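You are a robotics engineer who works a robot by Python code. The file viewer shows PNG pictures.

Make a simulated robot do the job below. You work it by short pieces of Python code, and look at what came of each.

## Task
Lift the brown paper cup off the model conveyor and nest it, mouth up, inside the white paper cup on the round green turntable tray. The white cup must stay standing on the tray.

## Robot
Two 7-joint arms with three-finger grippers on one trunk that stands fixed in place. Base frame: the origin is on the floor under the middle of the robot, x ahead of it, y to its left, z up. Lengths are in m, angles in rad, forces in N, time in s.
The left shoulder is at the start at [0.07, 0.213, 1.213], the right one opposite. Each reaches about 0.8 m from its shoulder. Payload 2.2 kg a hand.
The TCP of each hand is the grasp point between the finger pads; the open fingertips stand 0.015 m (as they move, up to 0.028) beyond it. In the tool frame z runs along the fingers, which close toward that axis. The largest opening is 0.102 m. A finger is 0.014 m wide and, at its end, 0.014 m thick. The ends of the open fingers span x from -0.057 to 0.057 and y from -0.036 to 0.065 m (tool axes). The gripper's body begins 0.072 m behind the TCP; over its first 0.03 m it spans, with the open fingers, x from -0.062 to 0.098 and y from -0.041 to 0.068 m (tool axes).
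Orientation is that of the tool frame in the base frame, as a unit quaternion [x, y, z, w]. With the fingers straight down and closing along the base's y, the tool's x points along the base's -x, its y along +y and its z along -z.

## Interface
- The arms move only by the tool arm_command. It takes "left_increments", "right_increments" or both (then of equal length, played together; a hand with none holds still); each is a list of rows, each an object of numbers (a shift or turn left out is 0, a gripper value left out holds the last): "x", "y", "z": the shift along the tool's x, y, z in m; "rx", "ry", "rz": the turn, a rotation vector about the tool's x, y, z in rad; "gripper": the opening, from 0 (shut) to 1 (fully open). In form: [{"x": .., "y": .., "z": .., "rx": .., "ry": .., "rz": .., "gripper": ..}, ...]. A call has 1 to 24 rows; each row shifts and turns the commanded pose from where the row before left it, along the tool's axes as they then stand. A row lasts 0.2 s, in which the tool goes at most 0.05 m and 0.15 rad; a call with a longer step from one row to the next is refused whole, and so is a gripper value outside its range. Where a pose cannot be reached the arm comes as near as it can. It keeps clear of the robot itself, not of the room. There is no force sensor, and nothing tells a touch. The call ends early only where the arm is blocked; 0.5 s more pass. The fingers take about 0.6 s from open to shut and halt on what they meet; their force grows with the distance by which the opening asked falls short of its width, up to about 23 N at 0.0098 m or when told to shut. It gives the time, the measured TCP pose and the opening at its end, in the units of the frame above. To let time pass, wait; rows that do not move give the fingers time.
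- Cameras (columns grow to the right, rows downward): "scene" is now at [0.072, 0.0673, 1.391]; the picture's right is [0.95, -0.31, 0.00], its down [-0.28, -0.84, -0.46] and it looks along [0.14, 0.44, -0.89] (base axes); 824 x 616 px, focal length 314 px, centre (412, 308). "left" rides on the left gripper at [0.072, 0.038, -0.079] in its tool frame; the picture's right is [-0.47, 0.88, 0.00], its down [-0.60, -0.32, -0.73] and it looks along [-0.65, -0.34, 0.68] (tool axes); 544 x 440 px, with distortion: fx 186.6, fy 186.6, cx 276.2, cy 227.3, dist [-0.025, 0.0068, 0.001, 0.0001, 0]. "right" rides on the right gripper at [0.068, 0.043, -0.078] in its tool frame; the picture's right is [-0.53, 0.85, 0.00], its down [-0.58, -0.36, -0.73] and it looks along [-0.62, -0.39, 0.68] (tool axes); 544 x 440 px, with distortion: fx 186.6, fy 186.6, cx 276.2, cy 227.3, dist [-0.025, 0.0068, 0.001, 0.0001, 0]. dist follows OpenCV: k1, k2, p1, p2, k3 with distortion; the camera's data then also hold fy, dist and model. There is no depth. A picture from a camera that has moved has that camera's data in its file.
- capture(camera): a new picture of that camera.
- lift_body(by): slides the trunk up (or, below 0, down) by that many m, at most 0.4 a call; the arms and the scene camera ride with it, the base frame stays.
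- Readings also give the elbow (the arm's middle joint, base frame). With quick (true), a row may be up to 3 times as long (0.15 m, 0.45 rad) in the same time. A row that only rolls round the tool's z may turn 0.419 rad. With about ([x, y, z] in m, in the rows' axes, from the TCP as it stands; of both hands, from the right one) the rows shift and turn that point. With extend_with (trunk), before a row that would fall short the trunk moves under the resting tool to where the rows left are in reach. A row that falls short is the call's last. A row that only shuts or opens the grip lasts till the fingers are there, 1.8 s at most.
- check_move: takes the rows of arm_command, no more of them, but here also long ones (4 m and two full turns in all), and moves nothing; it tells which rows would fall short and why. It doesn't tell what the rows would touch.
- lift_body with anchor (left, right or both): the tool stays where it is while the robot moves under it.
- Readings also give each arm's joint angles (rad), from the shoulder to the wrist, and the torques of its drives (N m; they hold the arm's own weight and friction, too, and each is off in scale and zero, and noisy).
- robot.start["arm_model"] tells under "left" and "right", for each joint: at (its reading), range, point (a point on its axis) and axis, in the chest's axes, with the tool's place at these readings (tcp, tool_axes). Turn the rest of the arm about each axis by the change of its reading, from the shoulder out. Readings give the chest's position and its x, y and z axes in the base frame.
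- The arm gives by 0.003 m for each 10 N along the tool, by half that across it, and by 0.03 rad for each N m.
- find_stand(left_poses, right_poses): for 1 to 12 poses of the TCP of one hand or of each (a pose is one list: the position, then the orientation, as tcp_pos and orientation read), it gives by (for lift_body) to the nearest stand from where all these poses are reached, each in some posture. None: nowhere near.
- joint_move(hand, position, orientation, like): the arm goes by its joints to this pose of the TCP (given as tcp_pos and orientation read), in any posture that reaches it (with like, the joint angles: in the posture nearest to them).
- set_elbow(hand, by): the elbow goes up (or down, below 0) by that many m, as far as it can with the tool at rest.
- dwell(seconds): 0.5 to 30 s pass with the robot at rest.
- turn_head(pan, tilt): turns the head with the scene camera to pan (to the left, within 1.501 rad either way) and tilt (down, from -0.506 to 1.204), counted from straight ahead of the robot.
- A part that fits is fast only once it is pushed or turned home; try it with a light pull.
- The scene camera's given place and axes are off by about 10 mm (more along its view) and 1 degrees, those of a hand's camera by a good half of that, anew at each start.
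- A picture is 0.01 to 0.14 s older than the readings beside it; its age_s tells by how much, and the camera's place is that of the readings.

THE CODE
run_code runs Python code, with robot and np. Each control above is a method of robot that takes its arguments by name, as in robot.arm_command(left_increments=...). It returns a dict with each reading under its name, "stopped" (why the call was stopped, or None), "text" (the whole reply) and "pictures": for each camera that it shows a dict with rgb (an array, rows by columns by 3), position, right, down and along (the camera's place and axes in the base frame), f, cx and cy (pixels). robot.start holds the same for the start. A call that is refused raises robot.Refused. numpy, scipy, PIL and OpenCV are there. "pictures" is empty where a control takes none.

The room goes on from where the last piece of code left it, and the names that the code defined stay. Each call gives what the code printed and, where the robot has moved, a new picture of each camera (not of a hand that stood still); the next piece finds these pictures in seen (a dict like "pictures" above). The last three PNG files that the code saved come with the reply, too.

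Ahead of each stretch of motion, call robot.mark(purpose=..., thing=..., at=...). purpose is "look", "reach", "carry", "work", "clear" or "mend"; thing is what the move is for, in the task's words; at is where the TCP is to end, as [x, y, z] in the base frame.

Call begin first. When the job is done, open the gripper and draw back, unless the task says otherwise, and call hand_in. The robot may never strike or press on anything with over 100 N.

Request:
begin()

```text
The code runs in /workdir/runs/start0.
time_s: 0.0
left_tcp_pos: [0.389, 0.4251, 1.0626]
left_orientation: [-0.001, 1.0, 0.0, -0.001]
left_grip_width: 0.1
left_joint angles: [-0.291, 1.826, 0.312, 1.881, 1.806, -1.508, 0.379]
left_joint torques: [7.62, 11.53, 6.37, -1.82, 0.07, 0.0, 0.01]
left_elbow: [0.1192, 0.5011, 1.2862]
right_tcp_pos: [0.413, 0.0226, 1.1291]
right_orientation: [0.0, 1.0, 0.0, 0.0]
right_grip_width: 0.0998
right_joint angles: [1.801, 0.201, -1.415, 1.649, -1.326, 1.751, -1.653]
right_joint torques: [13.76, 0.47, 8.13, -1.13, -0.04, 0.06, 0.03]
right_elbow: [0.3625, -0.2466, 1.2843]
trunk travel left (down, up): [-0.75, 0.19]
chest position: [0.0002, 0.0005, 1.2132]
chest axes: [[1.0, 0.0, 0.0], [0.0, 1.0, 0.0], [0.0, 0.0, 1.0]]
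head pan, tilt: [1.255, 1.089]
at 0 s; pictures: scene, right, left
```

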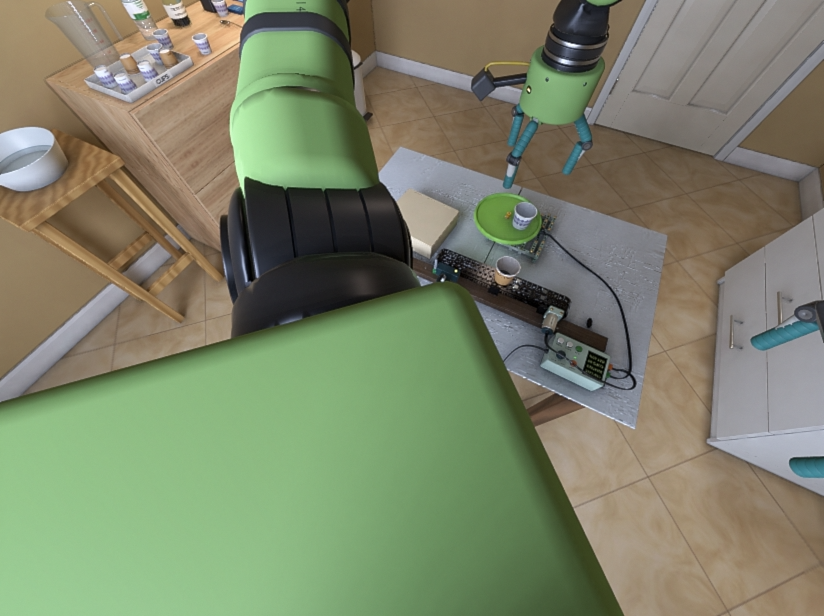

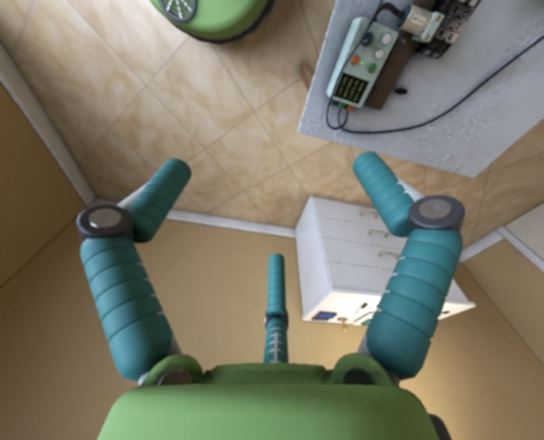

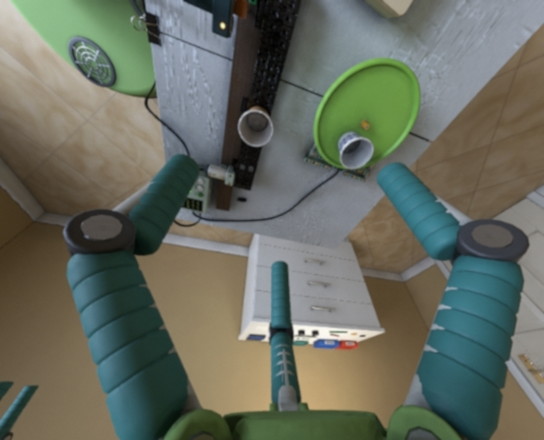

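```python
from PIL import Image
import cv2
print(robot.start.keys())
for k,p in robot.start['pictures'].items():
    print(k,{a:(b if a!='rgb' else b.shape) for a,b in p.items()})
print(robot.start['arm_model'])
def crop(p,box,s,name):
    im=Image.fromarray(p['rgb']).crop(box); im=im.resize((im.width*s,im.height*s),Image.BICUBIC); im.save(name)
S0=robot.start['pictures']
crop(S0['scene'],(420,170,640,400),5,'a.png')
crop(S0['left'],(200,30,440,230),5,'b.png')
```

```text
dict_keys(['stopped', 'text', 'time_s', 'left_tcp_pos', 'left_orientation', 'left_grip_width', 'left_joint angles', 'left_joint torques', 'left_elbow', 'right_tcp_pos', 'right_orientation', 'right_grip_width', 'right_joint angles', 'right_joint torques', 'right_elbow', 'trunk travel left (down, up)', 'chest position', 'chest axes', 'head pan, tilt', 'pictures', 'arm_model'])
scene {'position': array([0.072 , 0.0673, 1.391 ]), 'right': array([ 0.9506, -0.3104,  0.    ]), 'down': array([-0.2751, -0.8423, -0.4635]), 'along': array([ 0.1439,  0.4406, -0.8861]), 'f': 313.9, 'cx': 412.0, 'cy': 308.0, 'age_s': 0.047, 'rgb': (616, 824, 3)}
right {'position': array([0.3435, 0.0677, 1.2076]), 'right': array([0.5336, 0.8457, 0.0014]), 'down': array([ 0.5769, -0.3653,  0.7306]), 'along': array([ 0.6184, -0.389 , -0.6828]), 'f': 186.6, 'cx': 276.2, 'cy': 227.3, 'fy': 186.6, 'dist': array([-0.025 ,  0.0068,  0.001 ,  0.0001,  0.    ]), 'model': 'radial', 'age_s': 0.03, 'rgb': (440, 544, 3)}
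left {'position': array([0.3174, 0.4633, 1.1397]), 'right': array([0.4638, 0.886 , 0.001 ]), 'down': array([ 0.6044, -0.3172,  0.7308]), 'along': array([ 0.6478, -0.3383, -0.6826]), 'f': 186.6, 'cx': 276.2, 'cy': 227.3, 'fy': 186.6, 'dist': array([-0.025 ,  0.0068,  0.001 ,  0.0001,  0.    ]), 'model': 'radial', 'age_s': 0.023, 'rgb': (440, 544, 3)}
{'left': {'at': [-0.29112, 1.82631, 0.31189, 1.88059, 1.80711, -1.50762, 0.37943], 'range': [[-1.15192, 2.96706], [-0.40143, 2.56563], [-2.56563, 2.56563], [0.03491, 2.51327], [-2.86234, 2.86234], [-2.00713, 2.00713], [-3.00197, 3.00197]], 'point': [[0.07, 0.1462, 0.0], [0.07, 0.2133, 0.0], [0.0766, 0.3008, 0.0219], [0.1205, 0.5028, 0.0734], [0.2139, 0.4958, 0.0745], [0.3894, 0.4259, 0.0625], [0.3894, 0.426, 0.0075]], 'axis': [[0.0, -1.0, 0.0], [0.9579, 0.0, -0.2871], [-0.0726, -0.9675, -0.2422], [0.0296, 0.2406, -0.9702], [-0.9273, 0.3689, 0.0632], [-0.3696, -0.9292, -0.0005], [-0.0002, -0.0004, 1.0]], 'slides': [False, False, False, False, False, False, False], 'tcp': [0.3895, 0.426, -0.151], 'tool_axes': [[-1.0, -0.0009, -0.0002], [-0.0009, 1.0, 0.0004], [0.0002, 0.0004, -1.0]]}, 'right': {'at': [1.80153, 0.20071, -1.41546, 1.64934, -1.32575, 1.74987, -1.65352], 'range': [[-1.15192, 2.96706], [-0.40143, 2.56563], [-2.56563, 2.56563], [0.03491, 2.51327], [-2.86234, 2.86234], [-2.00713, 2.00713], [-3.00197, 3.00197]], 'point': [[0.07, -0.1462, 0.0], [0.07, -0.2133, 0.0], [0.1563, -0.2313, 0.0203], [0.3622, -0.2456, 0.0732], [0.3971, -0.1618, 0.0959], [0.4125, 0.0239, 0.1295], [0.4125, 0.0239, 0.0745]], 'axis': [[0.0, -1.0, 0.0], [0.2287, 0.0, -0.9735], [0.9539, -0.1994, 0.2241], [-0.256, -0.1516, 0.9547], [0.0811, 0.9808, 0.1775], [-0.9966, 0.0824, 0.0], [-0.0001, -0.0006, -1.0]], 'slides': [False, False, False, False, False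, False, False], 'tcp': [0.4125, 0.0238, -0.084], 'tool_axes': [[-1.0, -0.0002, 0.0001], [-0.0002, 1.0, -0.0006], [-0.0001, -0.0006, -1.0]]}}
at 0 s; pictures: a.png, b.png
```

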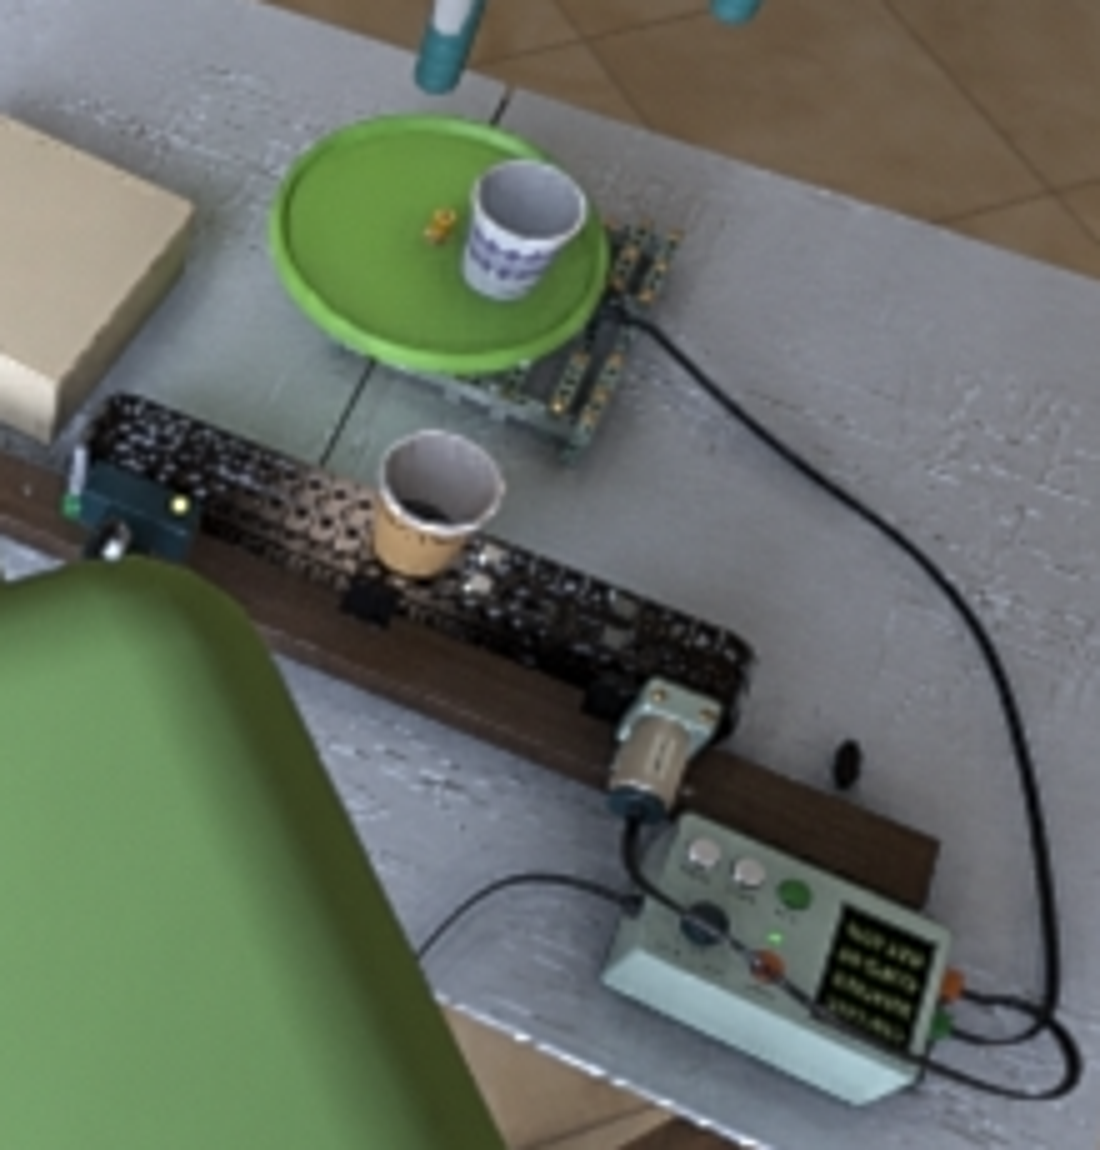

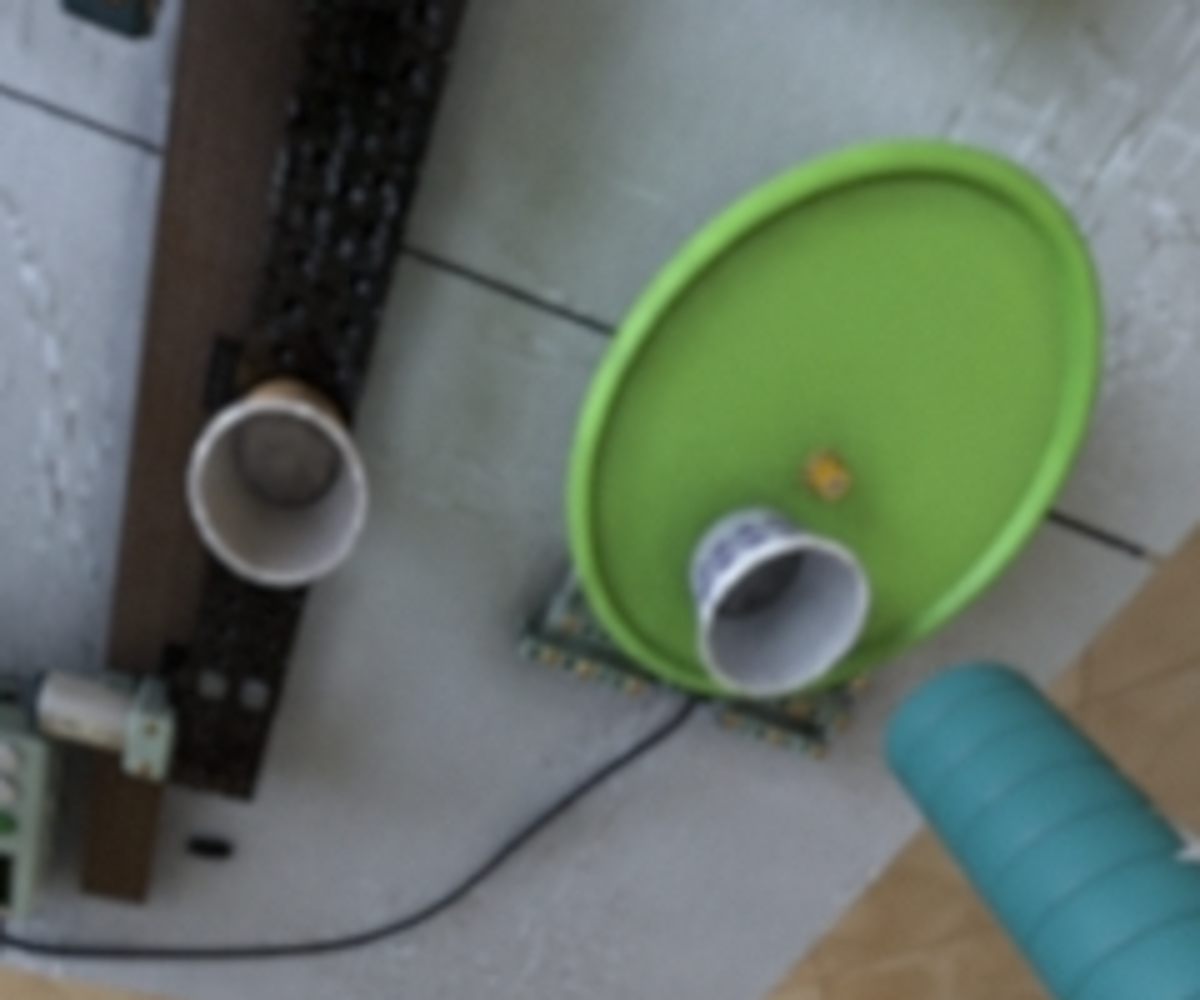

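```python
r=robot.capture(camera='scene'); print(r['text'])
A=r['pictures']['scene']
r=robot.capture(camera='left'); print(r['text'])
B=r['pictures']['left']
crop(A,(420,170,640,400),5,'a.png')
crop(B,(200,30,440,230),5,'b.png')
```

```text
taken
taken
at 0 s; pictures: a.png, b.png
```

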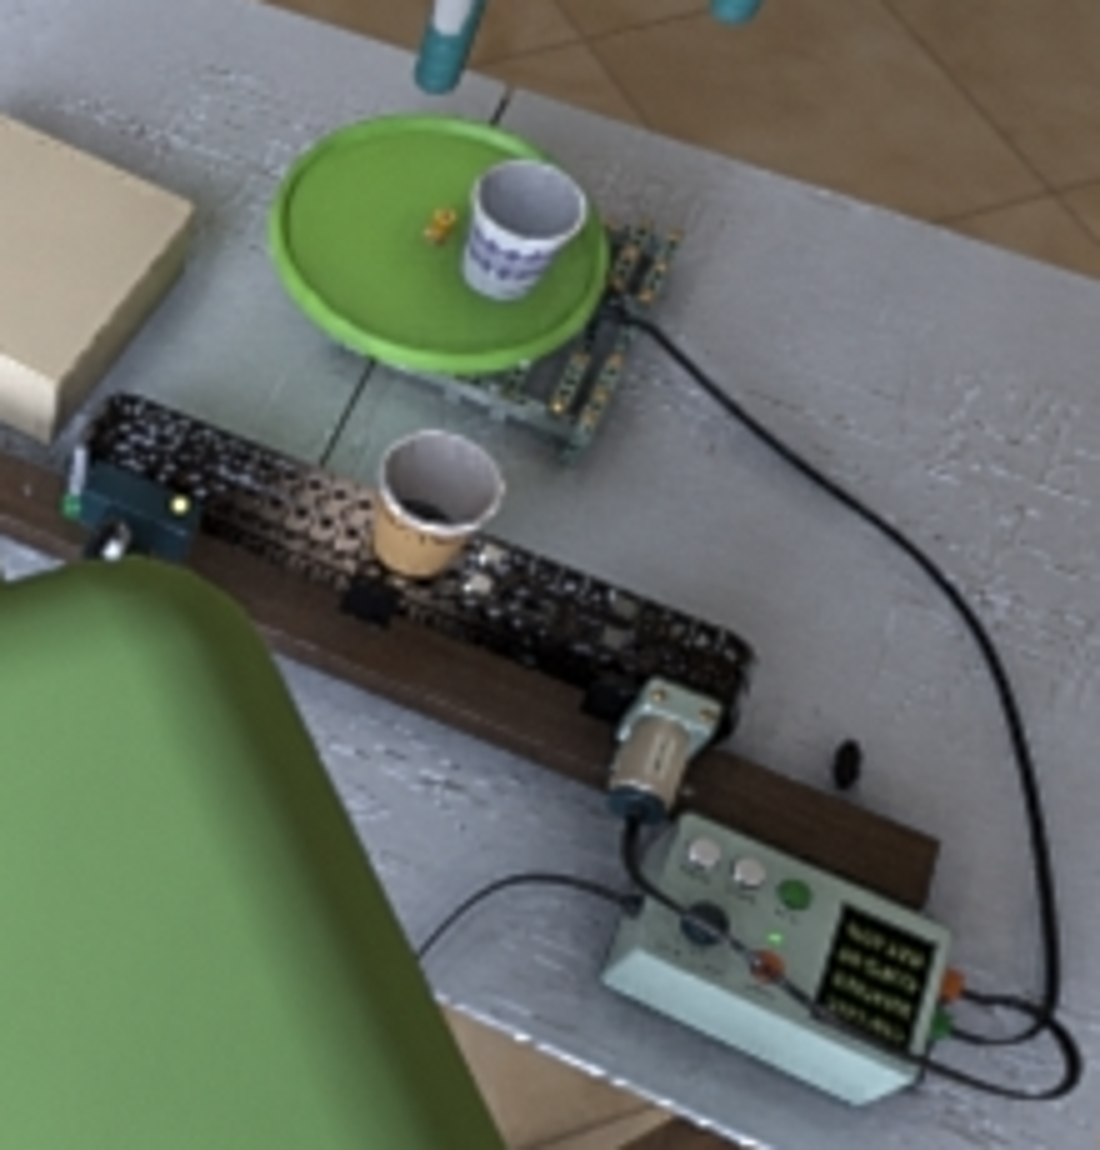

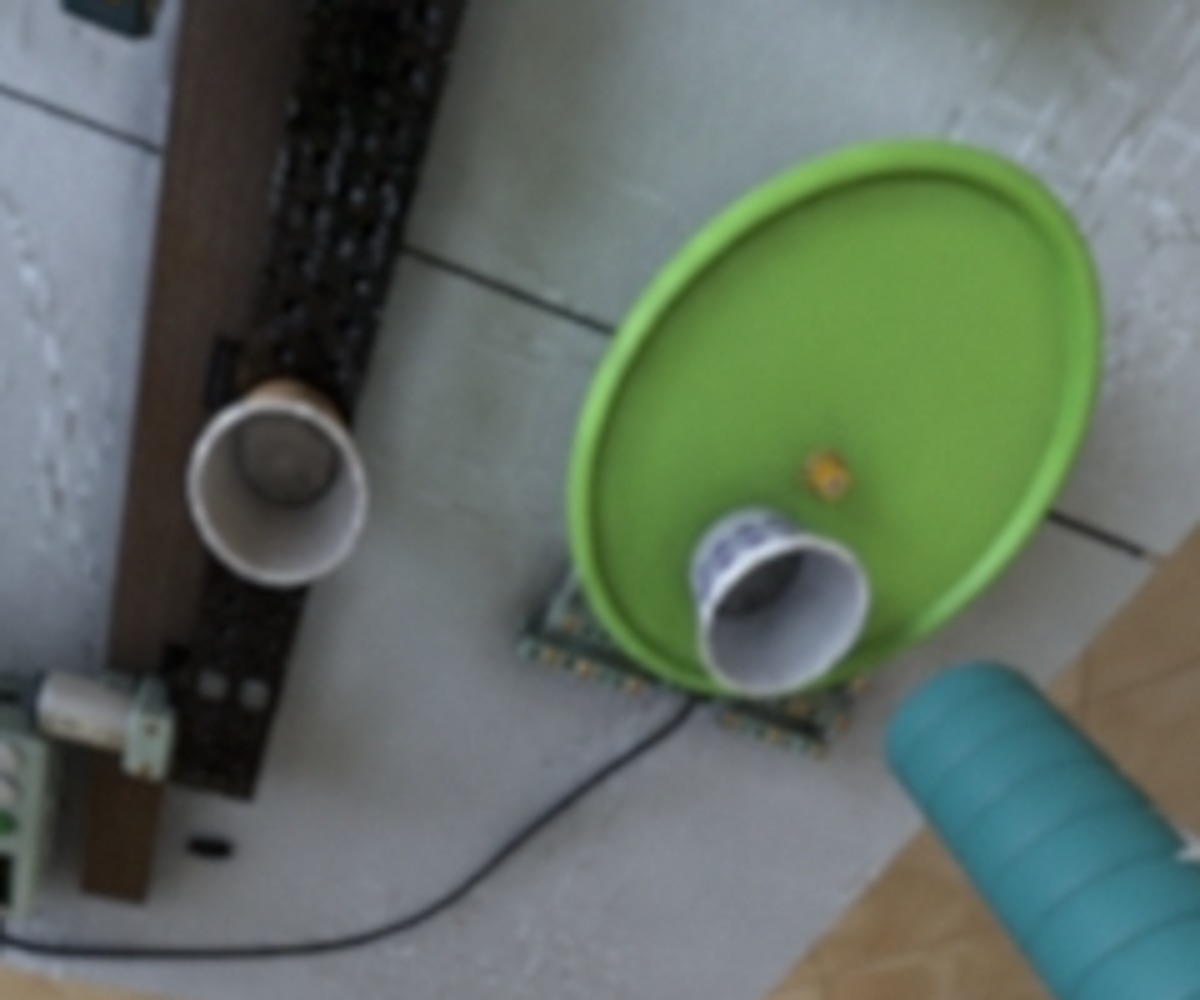

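```python
def crop2(p,box,s):
    im=Image.fromarray(p['rgb']).crop(box); return im.resize((im.width*s,im.height*s),Image.BICUBIC)
def montage(ims,name):
    W=sum(i.width for i in ims); H=max(i.height for i in ims)
    m=Image.new('RGB',(W,H)); x=0
    for i in ims: m.paste(i,(x,0)); x+=i.width
    m.save(name)
montage([crop2(A,(485,248,530,293),16),crop2(A,(502,194,547,239),16)],'a.png')
montage([crop2(B,(230,100,280,150),15),crop2(B,(330,125,380,175),15)],'b.png')
```

```text
at 0 s; pictures: a.png, b.png
```

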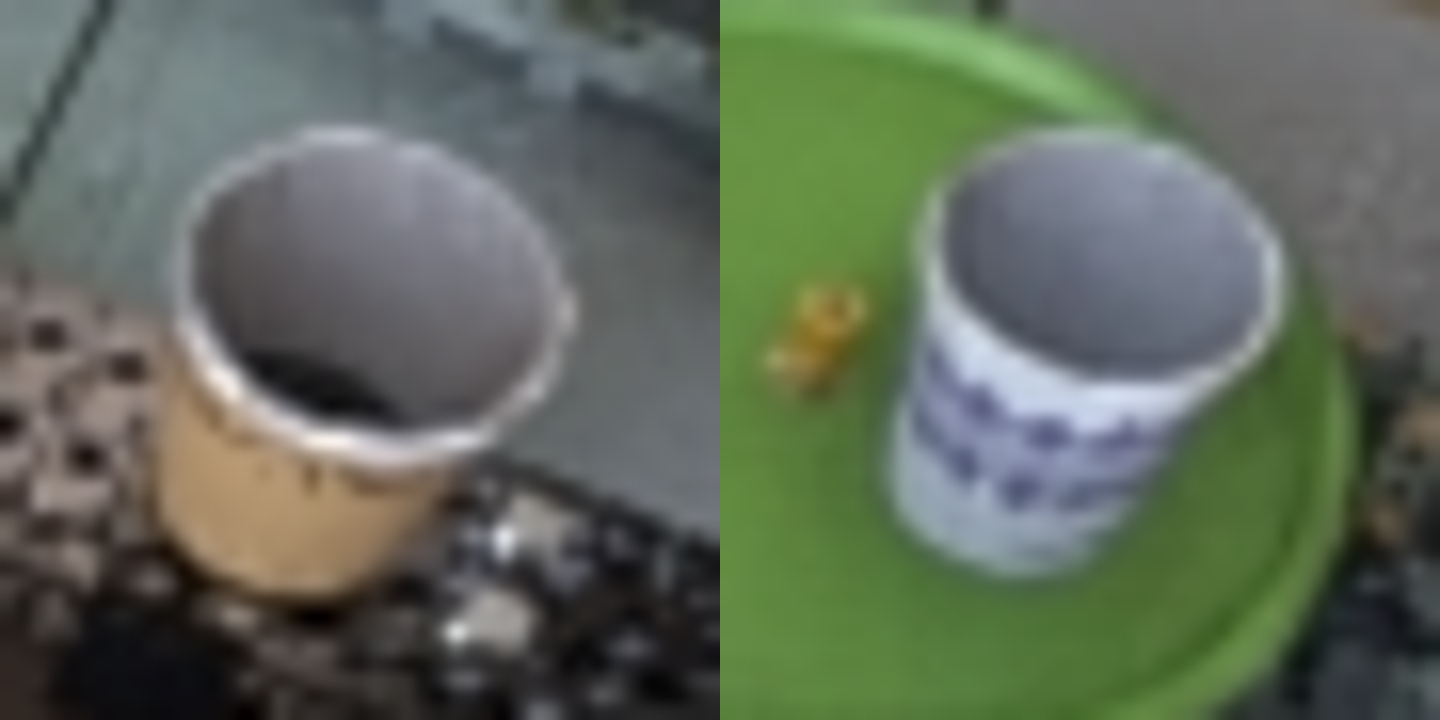

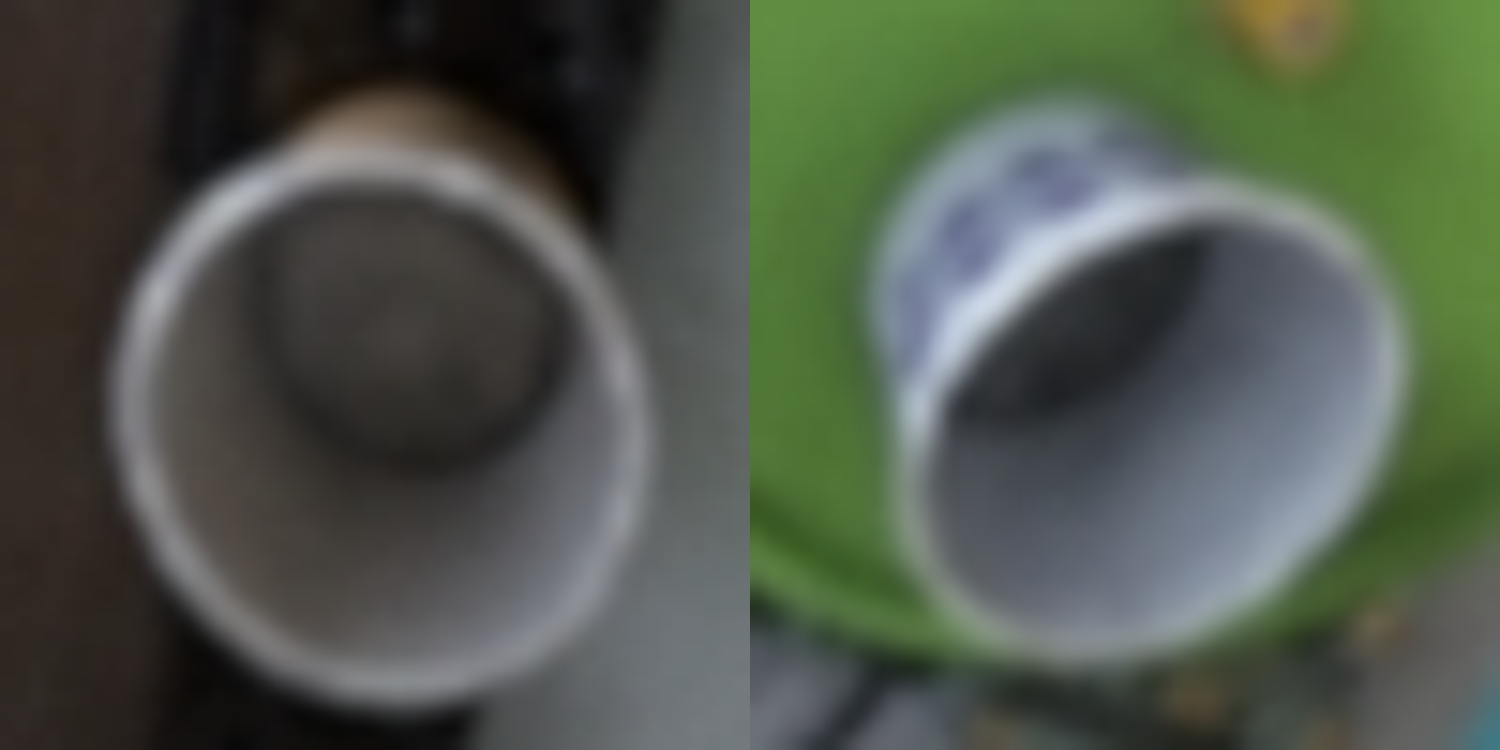

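```python
from scipy.optimize import least_squares
from scipy.spatial.transform import Rotation as Rot
def ray(p,uv):
    uv=np.atleast_2d(np.array(uv,float))
    if 'dist' in p:
        K=np.array([[p['f'],0,p['cx']],[0,p['fy'],p['cy']],[0,0,1]])
        n=cv2.undistortPoints(uv.reshape(-1,1,2),K,np.array(p['dist'])).reshape(-1,2)
    else:
        n=(uv-[p['cx'],p['cy']])/p['f']
    d=n[:,:1]*p['right']+n[:,1:]*p['down']+p['along']
    return d/np.linalg.norm(d,axis=1,keepdims=True)
def proj(p,P):
    P=np.atleast_2d(P)-p['position']
    c=np.stack([P@p['right'],P@p['down'],P@p['along']],1)
    if 'dist' in p:
        K=np.array([[p['f'],0,p['cx']],[0,p['fy'],p['cy']],[0,0,1]])
        return cv2.projectPoints(c.reshape(-1,1,3),np.zeros(3),np.zeros(3),K,np.array(p['dist']))[0].reshape(-1,2)
    return c[:,:2]/c[:,2:]*p['f']+[p['cx'],p['cy']]
def onz(p,uv,z):
    d=ray(p,uv); t=(z-p['position'][2])/d[:,2]
    return p['position']+d*t[:,None]
def tri(obs):
    M=np.zeros((3,3)); b=np.zeros(3)
    for p,uv in obs:
        d=ray(p,uv)[0]; Q=np.eye(3)-np.outer(d,d); M+=Q; b+=Q@p['position']
    X=np.linalg.solve(M,b)
    return X,[np.round(proj(p,X)[0]-uv,1) for p,uv in obs]
def px(pts,o,s,xo=0): return (np.array(pts,float)-[xo,0])/s+o
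bs=px([(345,135),(430,155),(510,210),(565,300),(540,380),(470,440),(390,452),(300,432),(225,385),(183,300),(195,215),(260,160)],(485,248),16)
ws=px([(1080,135),(1170,155),(1240,205),(1275,280),(1245,355),(1170,392),(1090,392),(1000,355),(945,300),(930,230),(970,165)],(502,194),16,720)
bl=px([(370,162),(470,188),(560,260),(620,370),(632,460),(600,580),(520,660),(400,690),(280,660),(180,570),(130,430),(150,300),(240,195)],(230,100),15)
wl=px([(1220,198),(1320,225),(1385,320),(1385,420),(1330,530),(1230,615),(1100,652),(990,625),(920,530),(925,410),(1000,300),(1100,230)],(330,125),15,750)
def fitc(obs,x0):
    def f(x):
        return np.concatenate([np.linalg.norm(onz(p,uv,x[2])[:,:2]-x[:2],axis=1)-x[3] for p,uv in obs])
    s=least_squares(f,x0); return s.x,np.std(s.fun)
print('brown',fitc([(A,bs),(B,bl)],[.35,.35,.8,.03]))
print('white',fitc([(A,ws),(B,wl)],[.4,.5,.8,.03]))
for z in (.76,.8,.82,.84,.86,.88):
    o=[]
    for p,uv in((A,bs),(B,bl),(A,ws),(B,wl)):
        P=onz(p,uv,z)[:,:2]
        s=least_squares(lambda x:np.linalg.norm(P-x[:2],axis=1)-x[2],[*P.mean(0),.03]); o.append(np.round(s.x,4))
    print(z,*o)
print('pin',tri([(A,px([(835,305)],(502,194),16,720)[0]),(B,px([(1300,30)],(330,125),15,750)[0])]))
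```

```text
brown (array([0.39897071, 0.38309526, 0.8210467 , 0.02652364]), np.float64(0.0008710580819436299))
white (array([0.51644492, 0.52060863, 0.81989453, 0.02714724]), np.float64(0.0018162804054718939))
0.76 [0.4328 0.4173 0.0289] [0.4157 0.3673 0.032 ] [0.5603 0.5688 0.0293] [0.5563 0.5307 0.0329]
0.8 [0.4099 0.3951 0.0271] [0.4053 0.3774 0.0287] [0.5293 0.5371 0.0275] [0.5312 0.5236 0.0294]
0.82 [0.3985 0.3841 0.0262] [0.4002 0.3825 0.027 ] [0.5139 0.5212 0.0265] [0.5186 0.52   0.0277]
0.84 [0.3871 0.373  0.0253] [0.395  0.3875 0.0253] [0.4984 0.5053 0.0256] [0.506  0.5165 0.0259]
0.86 [0.3756 0.3619 0.0243] [0.3898 0.3926 0.0236] [0.4829 0.4894 0.0247] [0.4934 0.5129 0.0242]
0.88 [0.3642 0.3508 0.0234] [0.3846 0.3977 0.0219] [0.4674 0.4735 0.0237] [0.4808 0.5094 0.0225]
pin (array([0.49383427, 0.55097348, 0.78893064]), [array([ 0.4, -0.1]), array([ 0. , -0.5])])
at 0 s; pictures: none, as the robot has not moved
```

```python
def fit2(p,uv,z):
    P=onz(p,uv,z)[:,:2]
    s=least_squares(lambda x:np.linalg.norm(P-x[:2],axis=1)-x[2],[*P.mean(0),.03]); return s.x,s.fun
for p,uv in((A,bs),(B,bl),(A,ws),(B,wl)):
    x,f=fit2(p,uv,.82); print(np.round(x,4),np.round(f*1000,1))
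bsb=px([(160,480),(185,545),(240,590),(300,602),(360,585),(410,545)],(485,248),16)
wsb=px([(888,480),(910,535),(960,568),(1020,580),(1075,565)],(502,194),16,720)
blb=px([(310,125),(350,95),(400,85),(460,100),(520,145)],(230,100),15)
wlb=px([(870,300),(890,220),(950,145),(1020,102),(1080,95)],(330,125),15,750)
def fitb(obs):
    def f(x): return np.concatenate([np.linalg.norm(onz(p,uv,x[0])[:,:2]-fit2(p,rim,.82)[0][:2],axis=1)-x[1] for p,uv,rim in obs])
    s=least_squares(f,[.76,.02]); return s.x,np.round(s.fun*1000,1)
print(fitb([(A,bsb,bs),(B,blb,bl)])); print(fitb([(A,wsb,ws),(B,wlb,wl)]))
print(fitb([(A,bsb,bs)])); print(fitb([(A,wsb,ws)]))
bin_=px([(255,280),(280,370),(340,445),(420,470),(500,440),(555,370),(560,300)],(230,100),15)
print('inner floor',fitb([(B,bin_,bl)]))
ts=px([(272,230),(300,160),(400,115),(500,130),(608,260),(570,335),(470,370),(370,355),(300,300)],(420,170),5)
tl=px([(920,140),(1040,180),(1100,320),(1070,480),(980,600),(700,690),(600,620),(568,500),(620,330),(760,190)],(200,30),5)
print('tray',fitc([(A,ts),(B,tl)],[.49,.55,.78,.08]))
crop(A,(370,130,680,440),4,'a.png')
crop(B,(120,0,450,270),4,'b.png')
```

```text
[0.3985 0.3841 0.0262] [ 0.7  0.1 -0.5  0.6 -0.5  0.1 -0.   0.   0.5 -0.2 -0.1 -0.5]
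[0.4002 0.3825 0.027 ] [ 0.  -0.1 -0.2 -0.1  0.   0.3  0.2 -0.2 -0.1 -0.  -0.   0.1  0.1]
[0.5139 0.5212 0.0265] [ 0.3  0.3 -0.2 -0.4 -0.1  0.3  0.4 -0.1 -0.2 -0.3  0.1]
[0.5186 0.52   0.0277] [ 0.4  0.  -0.7 -0.4  0.3  0.6  0.2 -0.4 -0.5  0.3  0.1  0.1]
(array([0.77535345, 0.02161201]), array([-2.9, -0.9,  0.8,  0.8, -0.6, -1.1, -0. ,  1.1,  1.4,  1.1,  0.3]))
(array([0.77431268, 0.02243435]), array([-2.3,  0.1,  0.6,  0.2, -1.7, -0.1,  0.7,  1.1,  1.3,  0.4]))
(array([0.77185101, 0.01937109]), array([-1.8, -0.8,  0.6,  0.8,  0.2,  1. ]))
(array([0.76917762, 0.01797393]), array([ 0.2,  0.2, -0. , -0. , -0.3]))
inner floor (array([0.77613419, 0.01803351]), array([ 0.3, -0.5,  0.1,  0.3, -0.2,  0.3, -0.2]))
tray (array([0.49470586, 0.55137302, 0.77359888, 0.08993187]), np.float64(0.002147576815465763))
at 0 s; pictures: a.png, b.png
```

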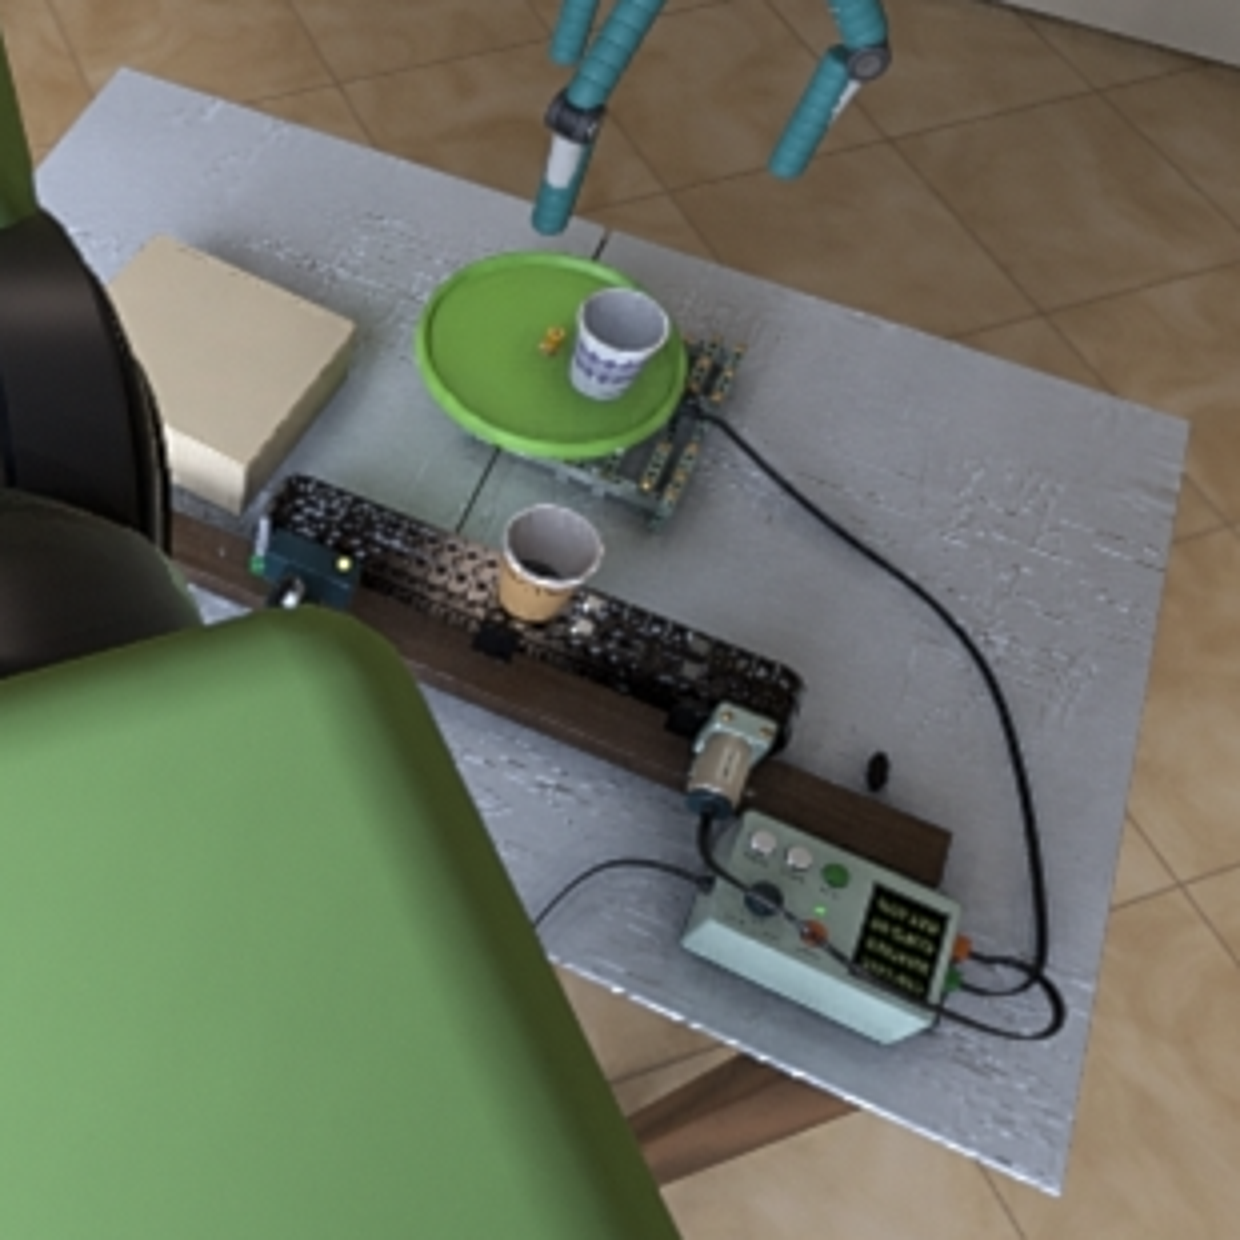

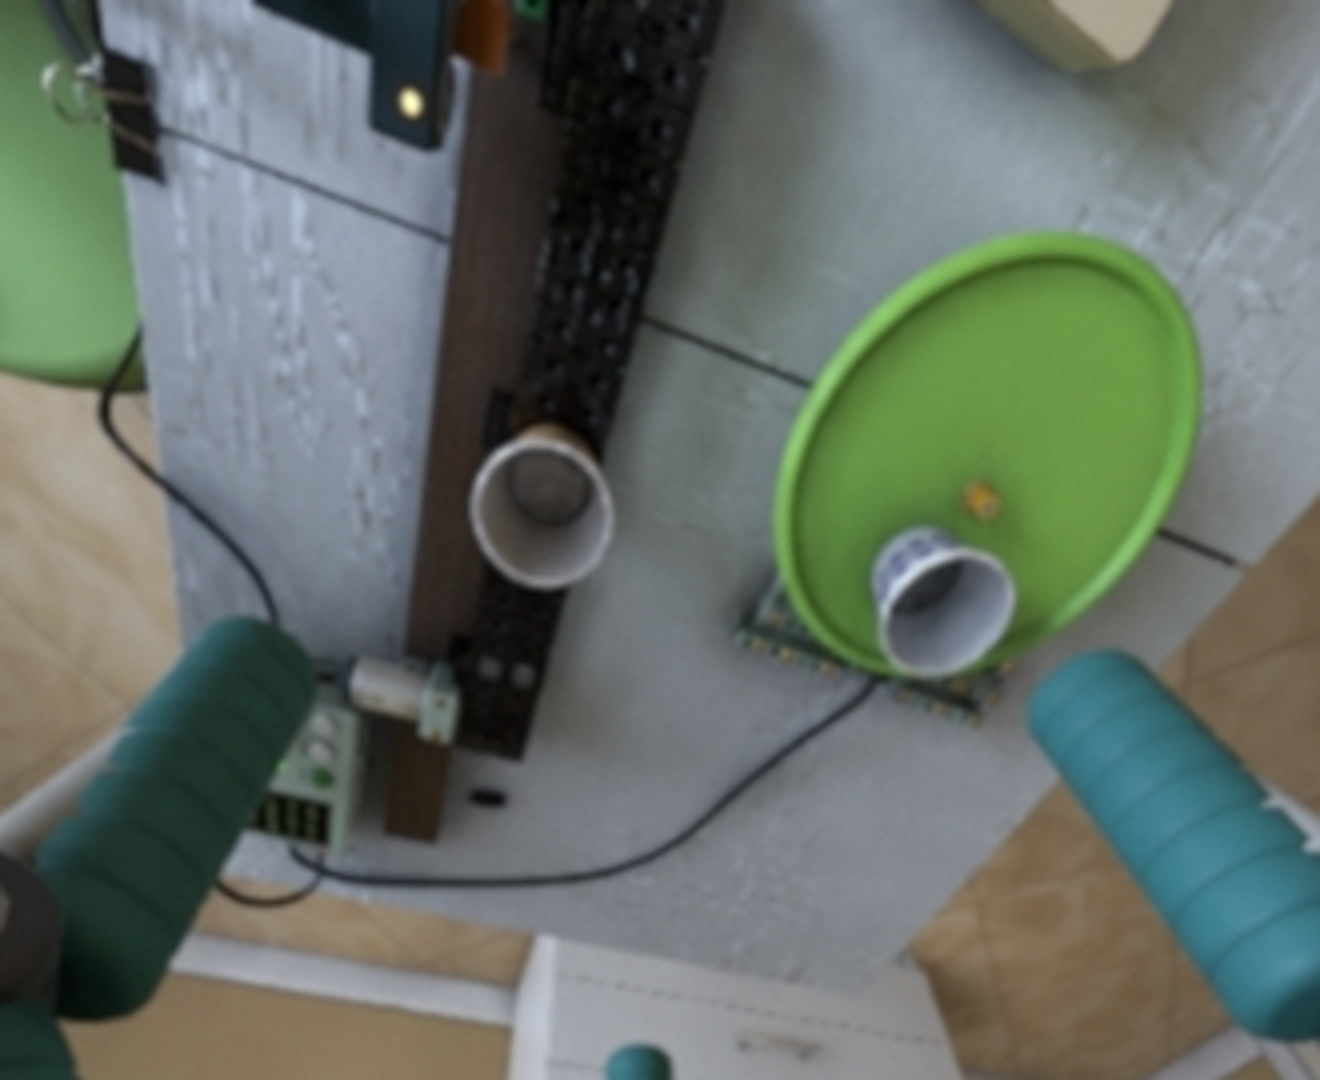

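```python
print('LED',tri([(A,(455.75,271)),(B,(222.5,25.25))]))
st=robot.start
def TR(r,h='left'): return np.array(r[h+'_tcp_pos']),Rot.from_quat(r[h+'_orientation']).as_matrix()
p0,R0=TR(st)
def overlay(p,box,s,pts,name=None,cols=None):
    from PIL import ImageDraw
    im=crop2(p,box,s); d=ImageDraw.Draw(im)
    for k,P in enumerate(pts):
        uv=(proj(p,np.array(P))-box[:2])*s
        c=(cols or ['red','yellow','magenta','cyan','orange','white'])[k%6]
        for u,v in uv: d.ellipse((u-2,v-2,u+2,v+2),fill=c)
    if name: im.save(name)
    return im
tips=[p0+R0@np.array([0.057*np.cos(a),0.057*np.sin(a),0.008]) for a in np.radians([90,210,330])]
overlay(A,(460,30,630,200),7,[tips,[p0]],'a.png')
overlay(B,(0,0,544,440),2,[tips,[p0]],'b.png')
Rd=np.diag([-1.,1,-1])
def inc(a,b): 
    d=Rd.T@(np.array(b)-np.array(a)); return dict(x=d[0],y=d[1],z=d[2])
W=[p0,[.399,.383,.89],[.399,.383,.835],[.399,.383,.92],[.517,.521,.92],[.517,.521,.845],[.517,.521,.95]]
print(robot.check_move(left_increments=[inc(a,b) for a,b in zip(W[:-1],W[1:])])['text'])
```

```text
LED (array([0.28381471, 0.4096571 , 0.81862466]), [array([-0.4, -0.1]), array([0.1, 1.1])])
left hand would fall short: row 4, 5, 6 (row 4: joint 1, 5 at its end (1 is at the shoulder); short by 0.013 m and 0.0 rad; another posture of the arm reaches the last pose; with extend_with the robot looks for a place from which the rows are in reach)
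at 0 s; pictures: scene, a.png, b.png
```

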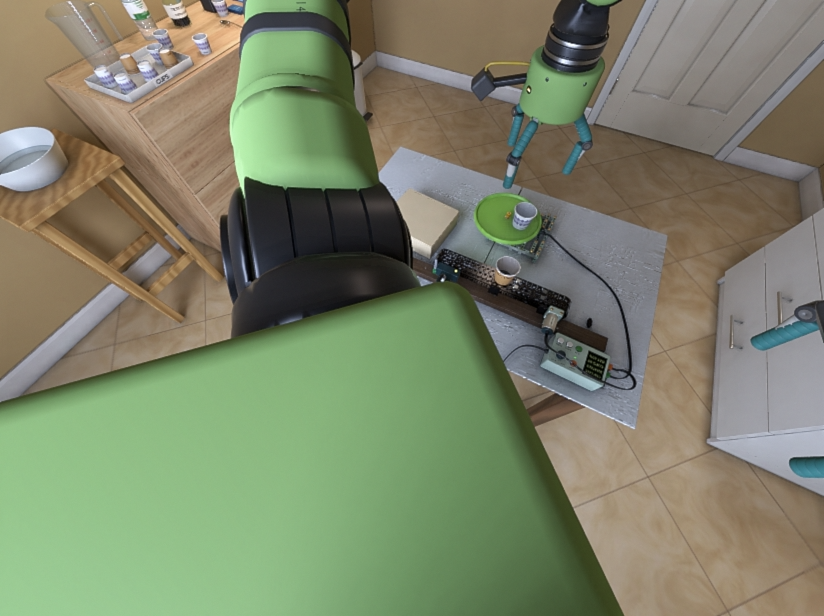

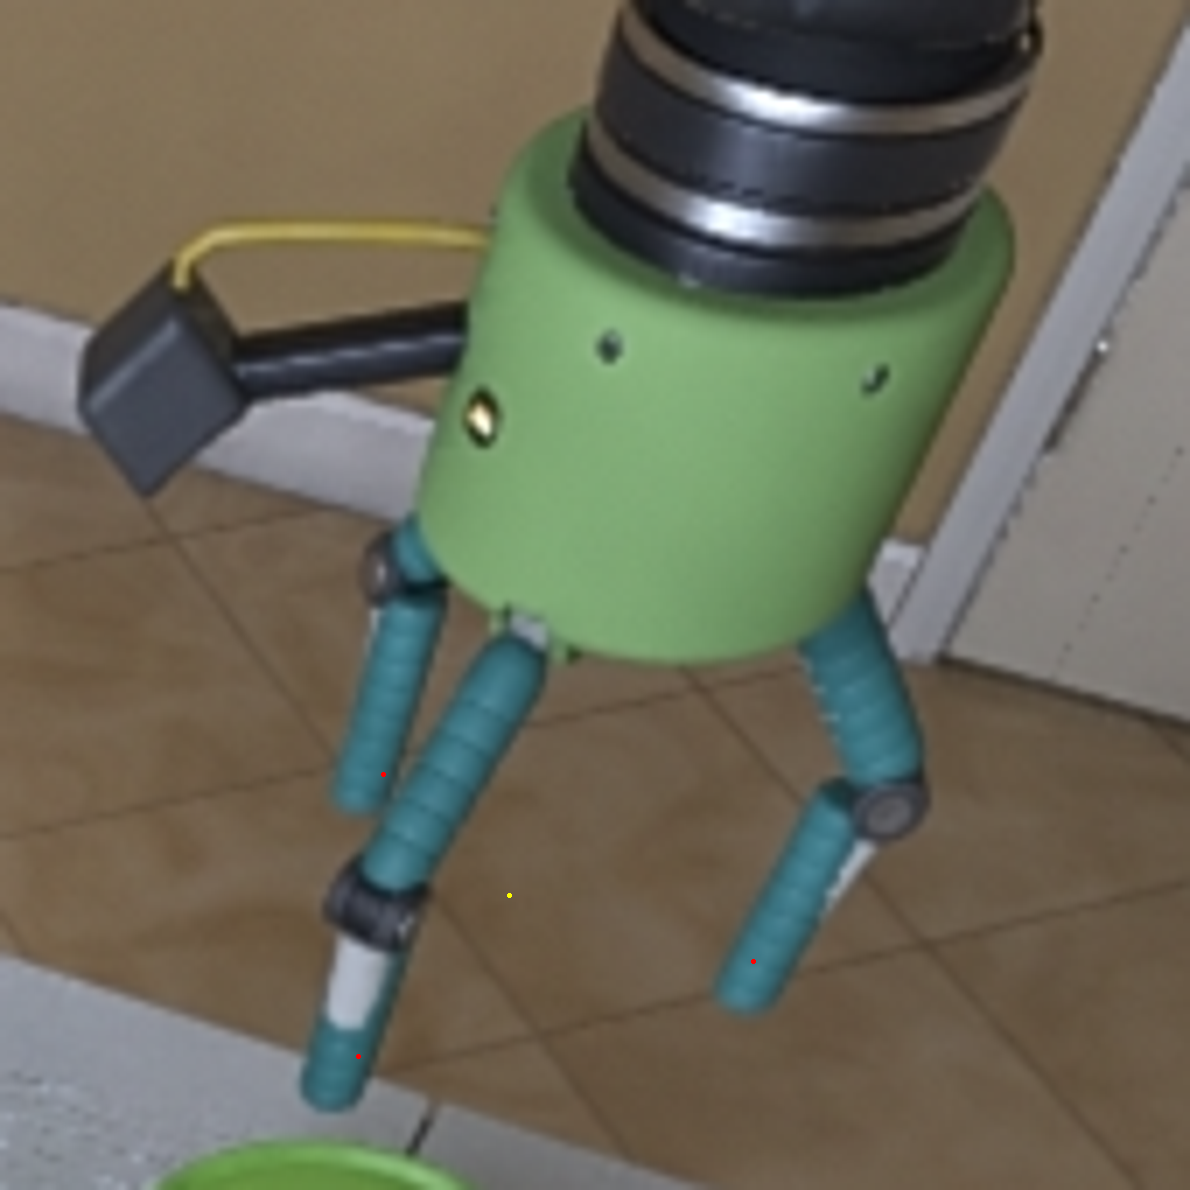

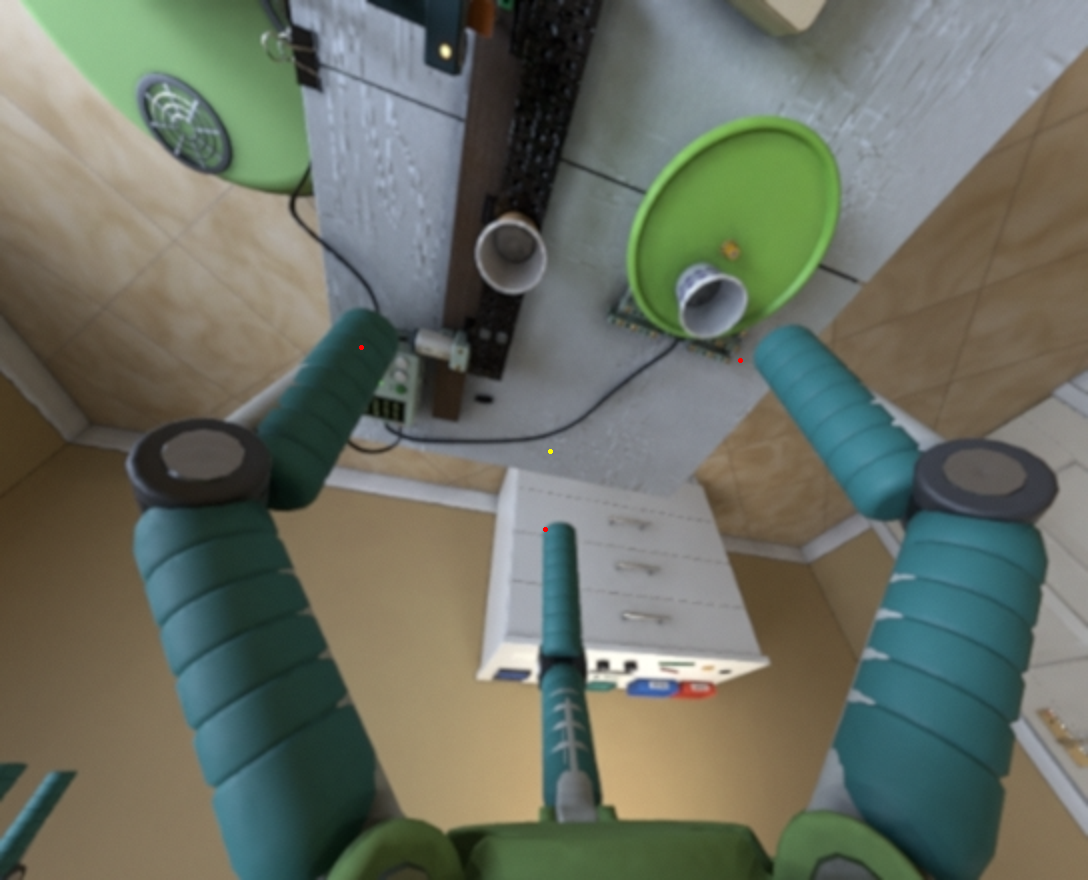

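```python
C=S0['right']
print('corner near-right',tri([(A,(635,428.5)),(C,(298.5,132))]))
print('corner far-right',tri([(A,(667.5,235.5)),(C,(474,177)),(B,(336,249))]))
for z in (.72,):
    print(np.round(onz(A,[(635,428.5),(667.5,235.5),(401,147),(505,368)],z),3))
    print(np.round(onz(B,[(146,5),(156,90),(164,160)],z),3))
q=[0,1,0,0]
print(robot.find_stand(left_poses=[[*w,*q] for w in W[1:]])['text'])
am=st['arm_model']['left']
def fk(qq):
    Rm=np.eye(3); t=np.zeros(3); pts=[]
    for i in range(7):
        a=np.array(am['axis'][i]); c=np.array(am['point'][i])
        pts.append(Rm@c+t)
        Ri=Rot.from_rotvec(a/np.linalg.norm(a)*(qq[i]-am['at'][i])).as_matrix()
        t=Rm@(c-Ri@c)+t; Rm=Rm@Ri
    return Rm@np.array(am['tcp'])+t, Rm@np.array(am['tool_axes']).T, pts
rg=np.array(am['range'])
def ik(P,Rg,q0,cz):
    def f(x):
        p,Rm,_=fk(x)
        return np.r_[(p+[0,0,cz]-P)*100,Rot.from_matrix(Rm@Rg.T).as_rotvec()*30,(x-q0)*.05]
    s=least_squares(f,np.clip(q0,rg[:,0]+1e-3,rg[:,1]-1e-3),bounds=(rg[:,0],rg[:,1])); return s.x,np.linalg.norm(s.fun[:3])/100
for dz in (0,-.08,-.12,-.16):
    qq=np.array(am['at']); print(dz)
    W2=[p0+[0,0,dz]]+W[1:]
    for a,b in zip(W2[:-1],W2[1:]):
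        for s in np.linspace(0,1,6)[1:]:
            qq,e=ik(np.array(a)*(1-s)+np.array(b)*s,Rd,qq,1.2132+dz)
        print('  ',b,np.round(qq,2),round(e,4),np.round(fk(qq)[2][3]+[0,0,1.2132+dz],3))
```

```text
corner near-right (array([0.52101991, 0.01219255, 0.72077742]), [array([-3.3, -4.9]), array([-3.5,  2.3])])
corner far-right (array([0.90251514, 0.39929629, 0.73329663]), [array([-1.6, -2.7]), array([-2.4,  1.5]), array([-1. , -0.6])])
[[0.522 0.002 0.72 ]
 [0.917 0.397 0.72 ]
 [0.332 0.982 0.72 ]
 [0.329 0.196 0.72 ]]
[[0.205 0.308 0.72 ]
 [0.279 0.231 0.72 ]
 [0.381 0.127 0.72 ]]
by: -0.1
0
   [0.399, 0.383, 0.89] [-0.94  2.02  0.36  1.89  1.65 -0.9   0.58] 0.0 [0.2   0.48  1.275]
   [0.399, 0.383, 0.835] [-1.15  2.11  0.38  1.8   1.63 -0.73  0.61] 0.0 [0.23  0.467 1.255]
   [0.399, 0.383, 0.92] [-0.82  2.    0.34  1.93  1.69 -0.98  0.56] 0.0 [0.186 0.484 1.285]
   [0.517, 0.521, 0.92] [-1.15  2.45  0.    1.    2.81 -0.92 -0.44] 0.0085 [0.295 0.405 1.282]
   [0.517, 0.521, 0.845] [-1.15  2.4  -0.    1.2   2.71 -0.66 -0.36] 0.0446 [0.286 0.416 1.278]
   [0.517, 0.521, 0.95] [-1.14  2.47  0.    0.92  2.83 -1.02 -0.46] 0.0 [0.296 0.402 1.286]
-0.08
   [0.399, 0.383, 0.89] [-0.65  1.95  0.34  1.96  1.74 -1.15  0.54] 0.0 [0.165 0.49  1.213]
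   [0.399, 0.383, 0.835] [-0.84  2.    0.35  1.92  1.68 -0.98  0.57] 0.0 [0.188 0.484 1.202]
   [0.399, 0.383, 0.92] [-0.56  1.94  0.35  1.96  1.78 -1.24  0.52] 0.0 [0.155 0.491 1.219]
   [0.517, 0.521, 0.92] [-1.12  2.22  0.61  0.94  2.16 -1.28 -0.2 ] 0.0 [0.256 0.444 1.197]
   [0.517, 0.521, 0.845] [-1.15  2.46 -0.    0.98  2.82 -0.93 -0.45] 0.0066 [0.295 0.404 1.202]
   [0.517, 0.521, 0.95] [-0.95  2.49 -0.05  0.94  2.8  -1.16 -0.44] 0.0 [0.281 0.398 1.249]
-0.12
   [0.399, 0.383, 0.89] [-0.53  1.94  0.35  1.96  1.79 -1.26  0.52] 0.0 [0.153 0.491 1.181]
   [0.399, 0.383, 0.835] [-0.7   1.96  0.34  1.95  1.72 -1.1   0.55] 0.0 [0.17  0.488 1.171]
   [0.399, 0.383, 0.92] [-0.46  1.94  0.37  1.96  1.84 -1.35  0.5 ] 0.0 [0.146 0.491 1.188]
   [0.517, 0.521, 0.92] [-1.03  2.23  0.59  0.93  2.16 -1.37 -0.2 ] 0.0 [0.252 0.442 1.174]
   [0.517, 0.521, 0.845] [-1.15  2.28  0.44  0.93  2.33 -1.16 -0.26] 0.0 [0.268 0.435 1.153]
   [0.517, 0.521, 0.95] [-0.93  2.3   0.41  0.9   2.31 -1.38 -0.26] 0.0 [0.255 0.43  1.197]
-0.16
   [0.399, 0.383, 0.89] [-0.43  1.95  0.37  1.95  1.86 -1.37  0.5 ] 0.0 [0.145 0.49  1.151]
   [0.399, 0.383, 0.835] [-0.57  1.94  0.34  1.96  1.77 -1.22  0.52] 0.0 [0.157 0.491 1.139]
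   [0.399, 0.383, 0.92] [-0.38  1.96  0.4   1.93  1.91 -1.44  0.48] 0.0 [0.141 0.488 1.16 ]
   [0.517, 0.521, 0.92] [-0.97  2.25  0.59  0.89  2.16 -1.46 -0.22] 0.0 [0.25  0.437 1.149]
   [0.517, 0.521, 0.845] [-1.1   2.22  0.59  0.94  2.17 -1.29 -0.2 ] 0.0 [0.255 0.443 1.12 ]
   [0.517, 0.521, 0.95] [-0.93  2.28  0.6   0.83  2.17 -1.53 -0.24] 0.0 [0.252 0.431 1.159]
at 0 s; pictures: scene
```

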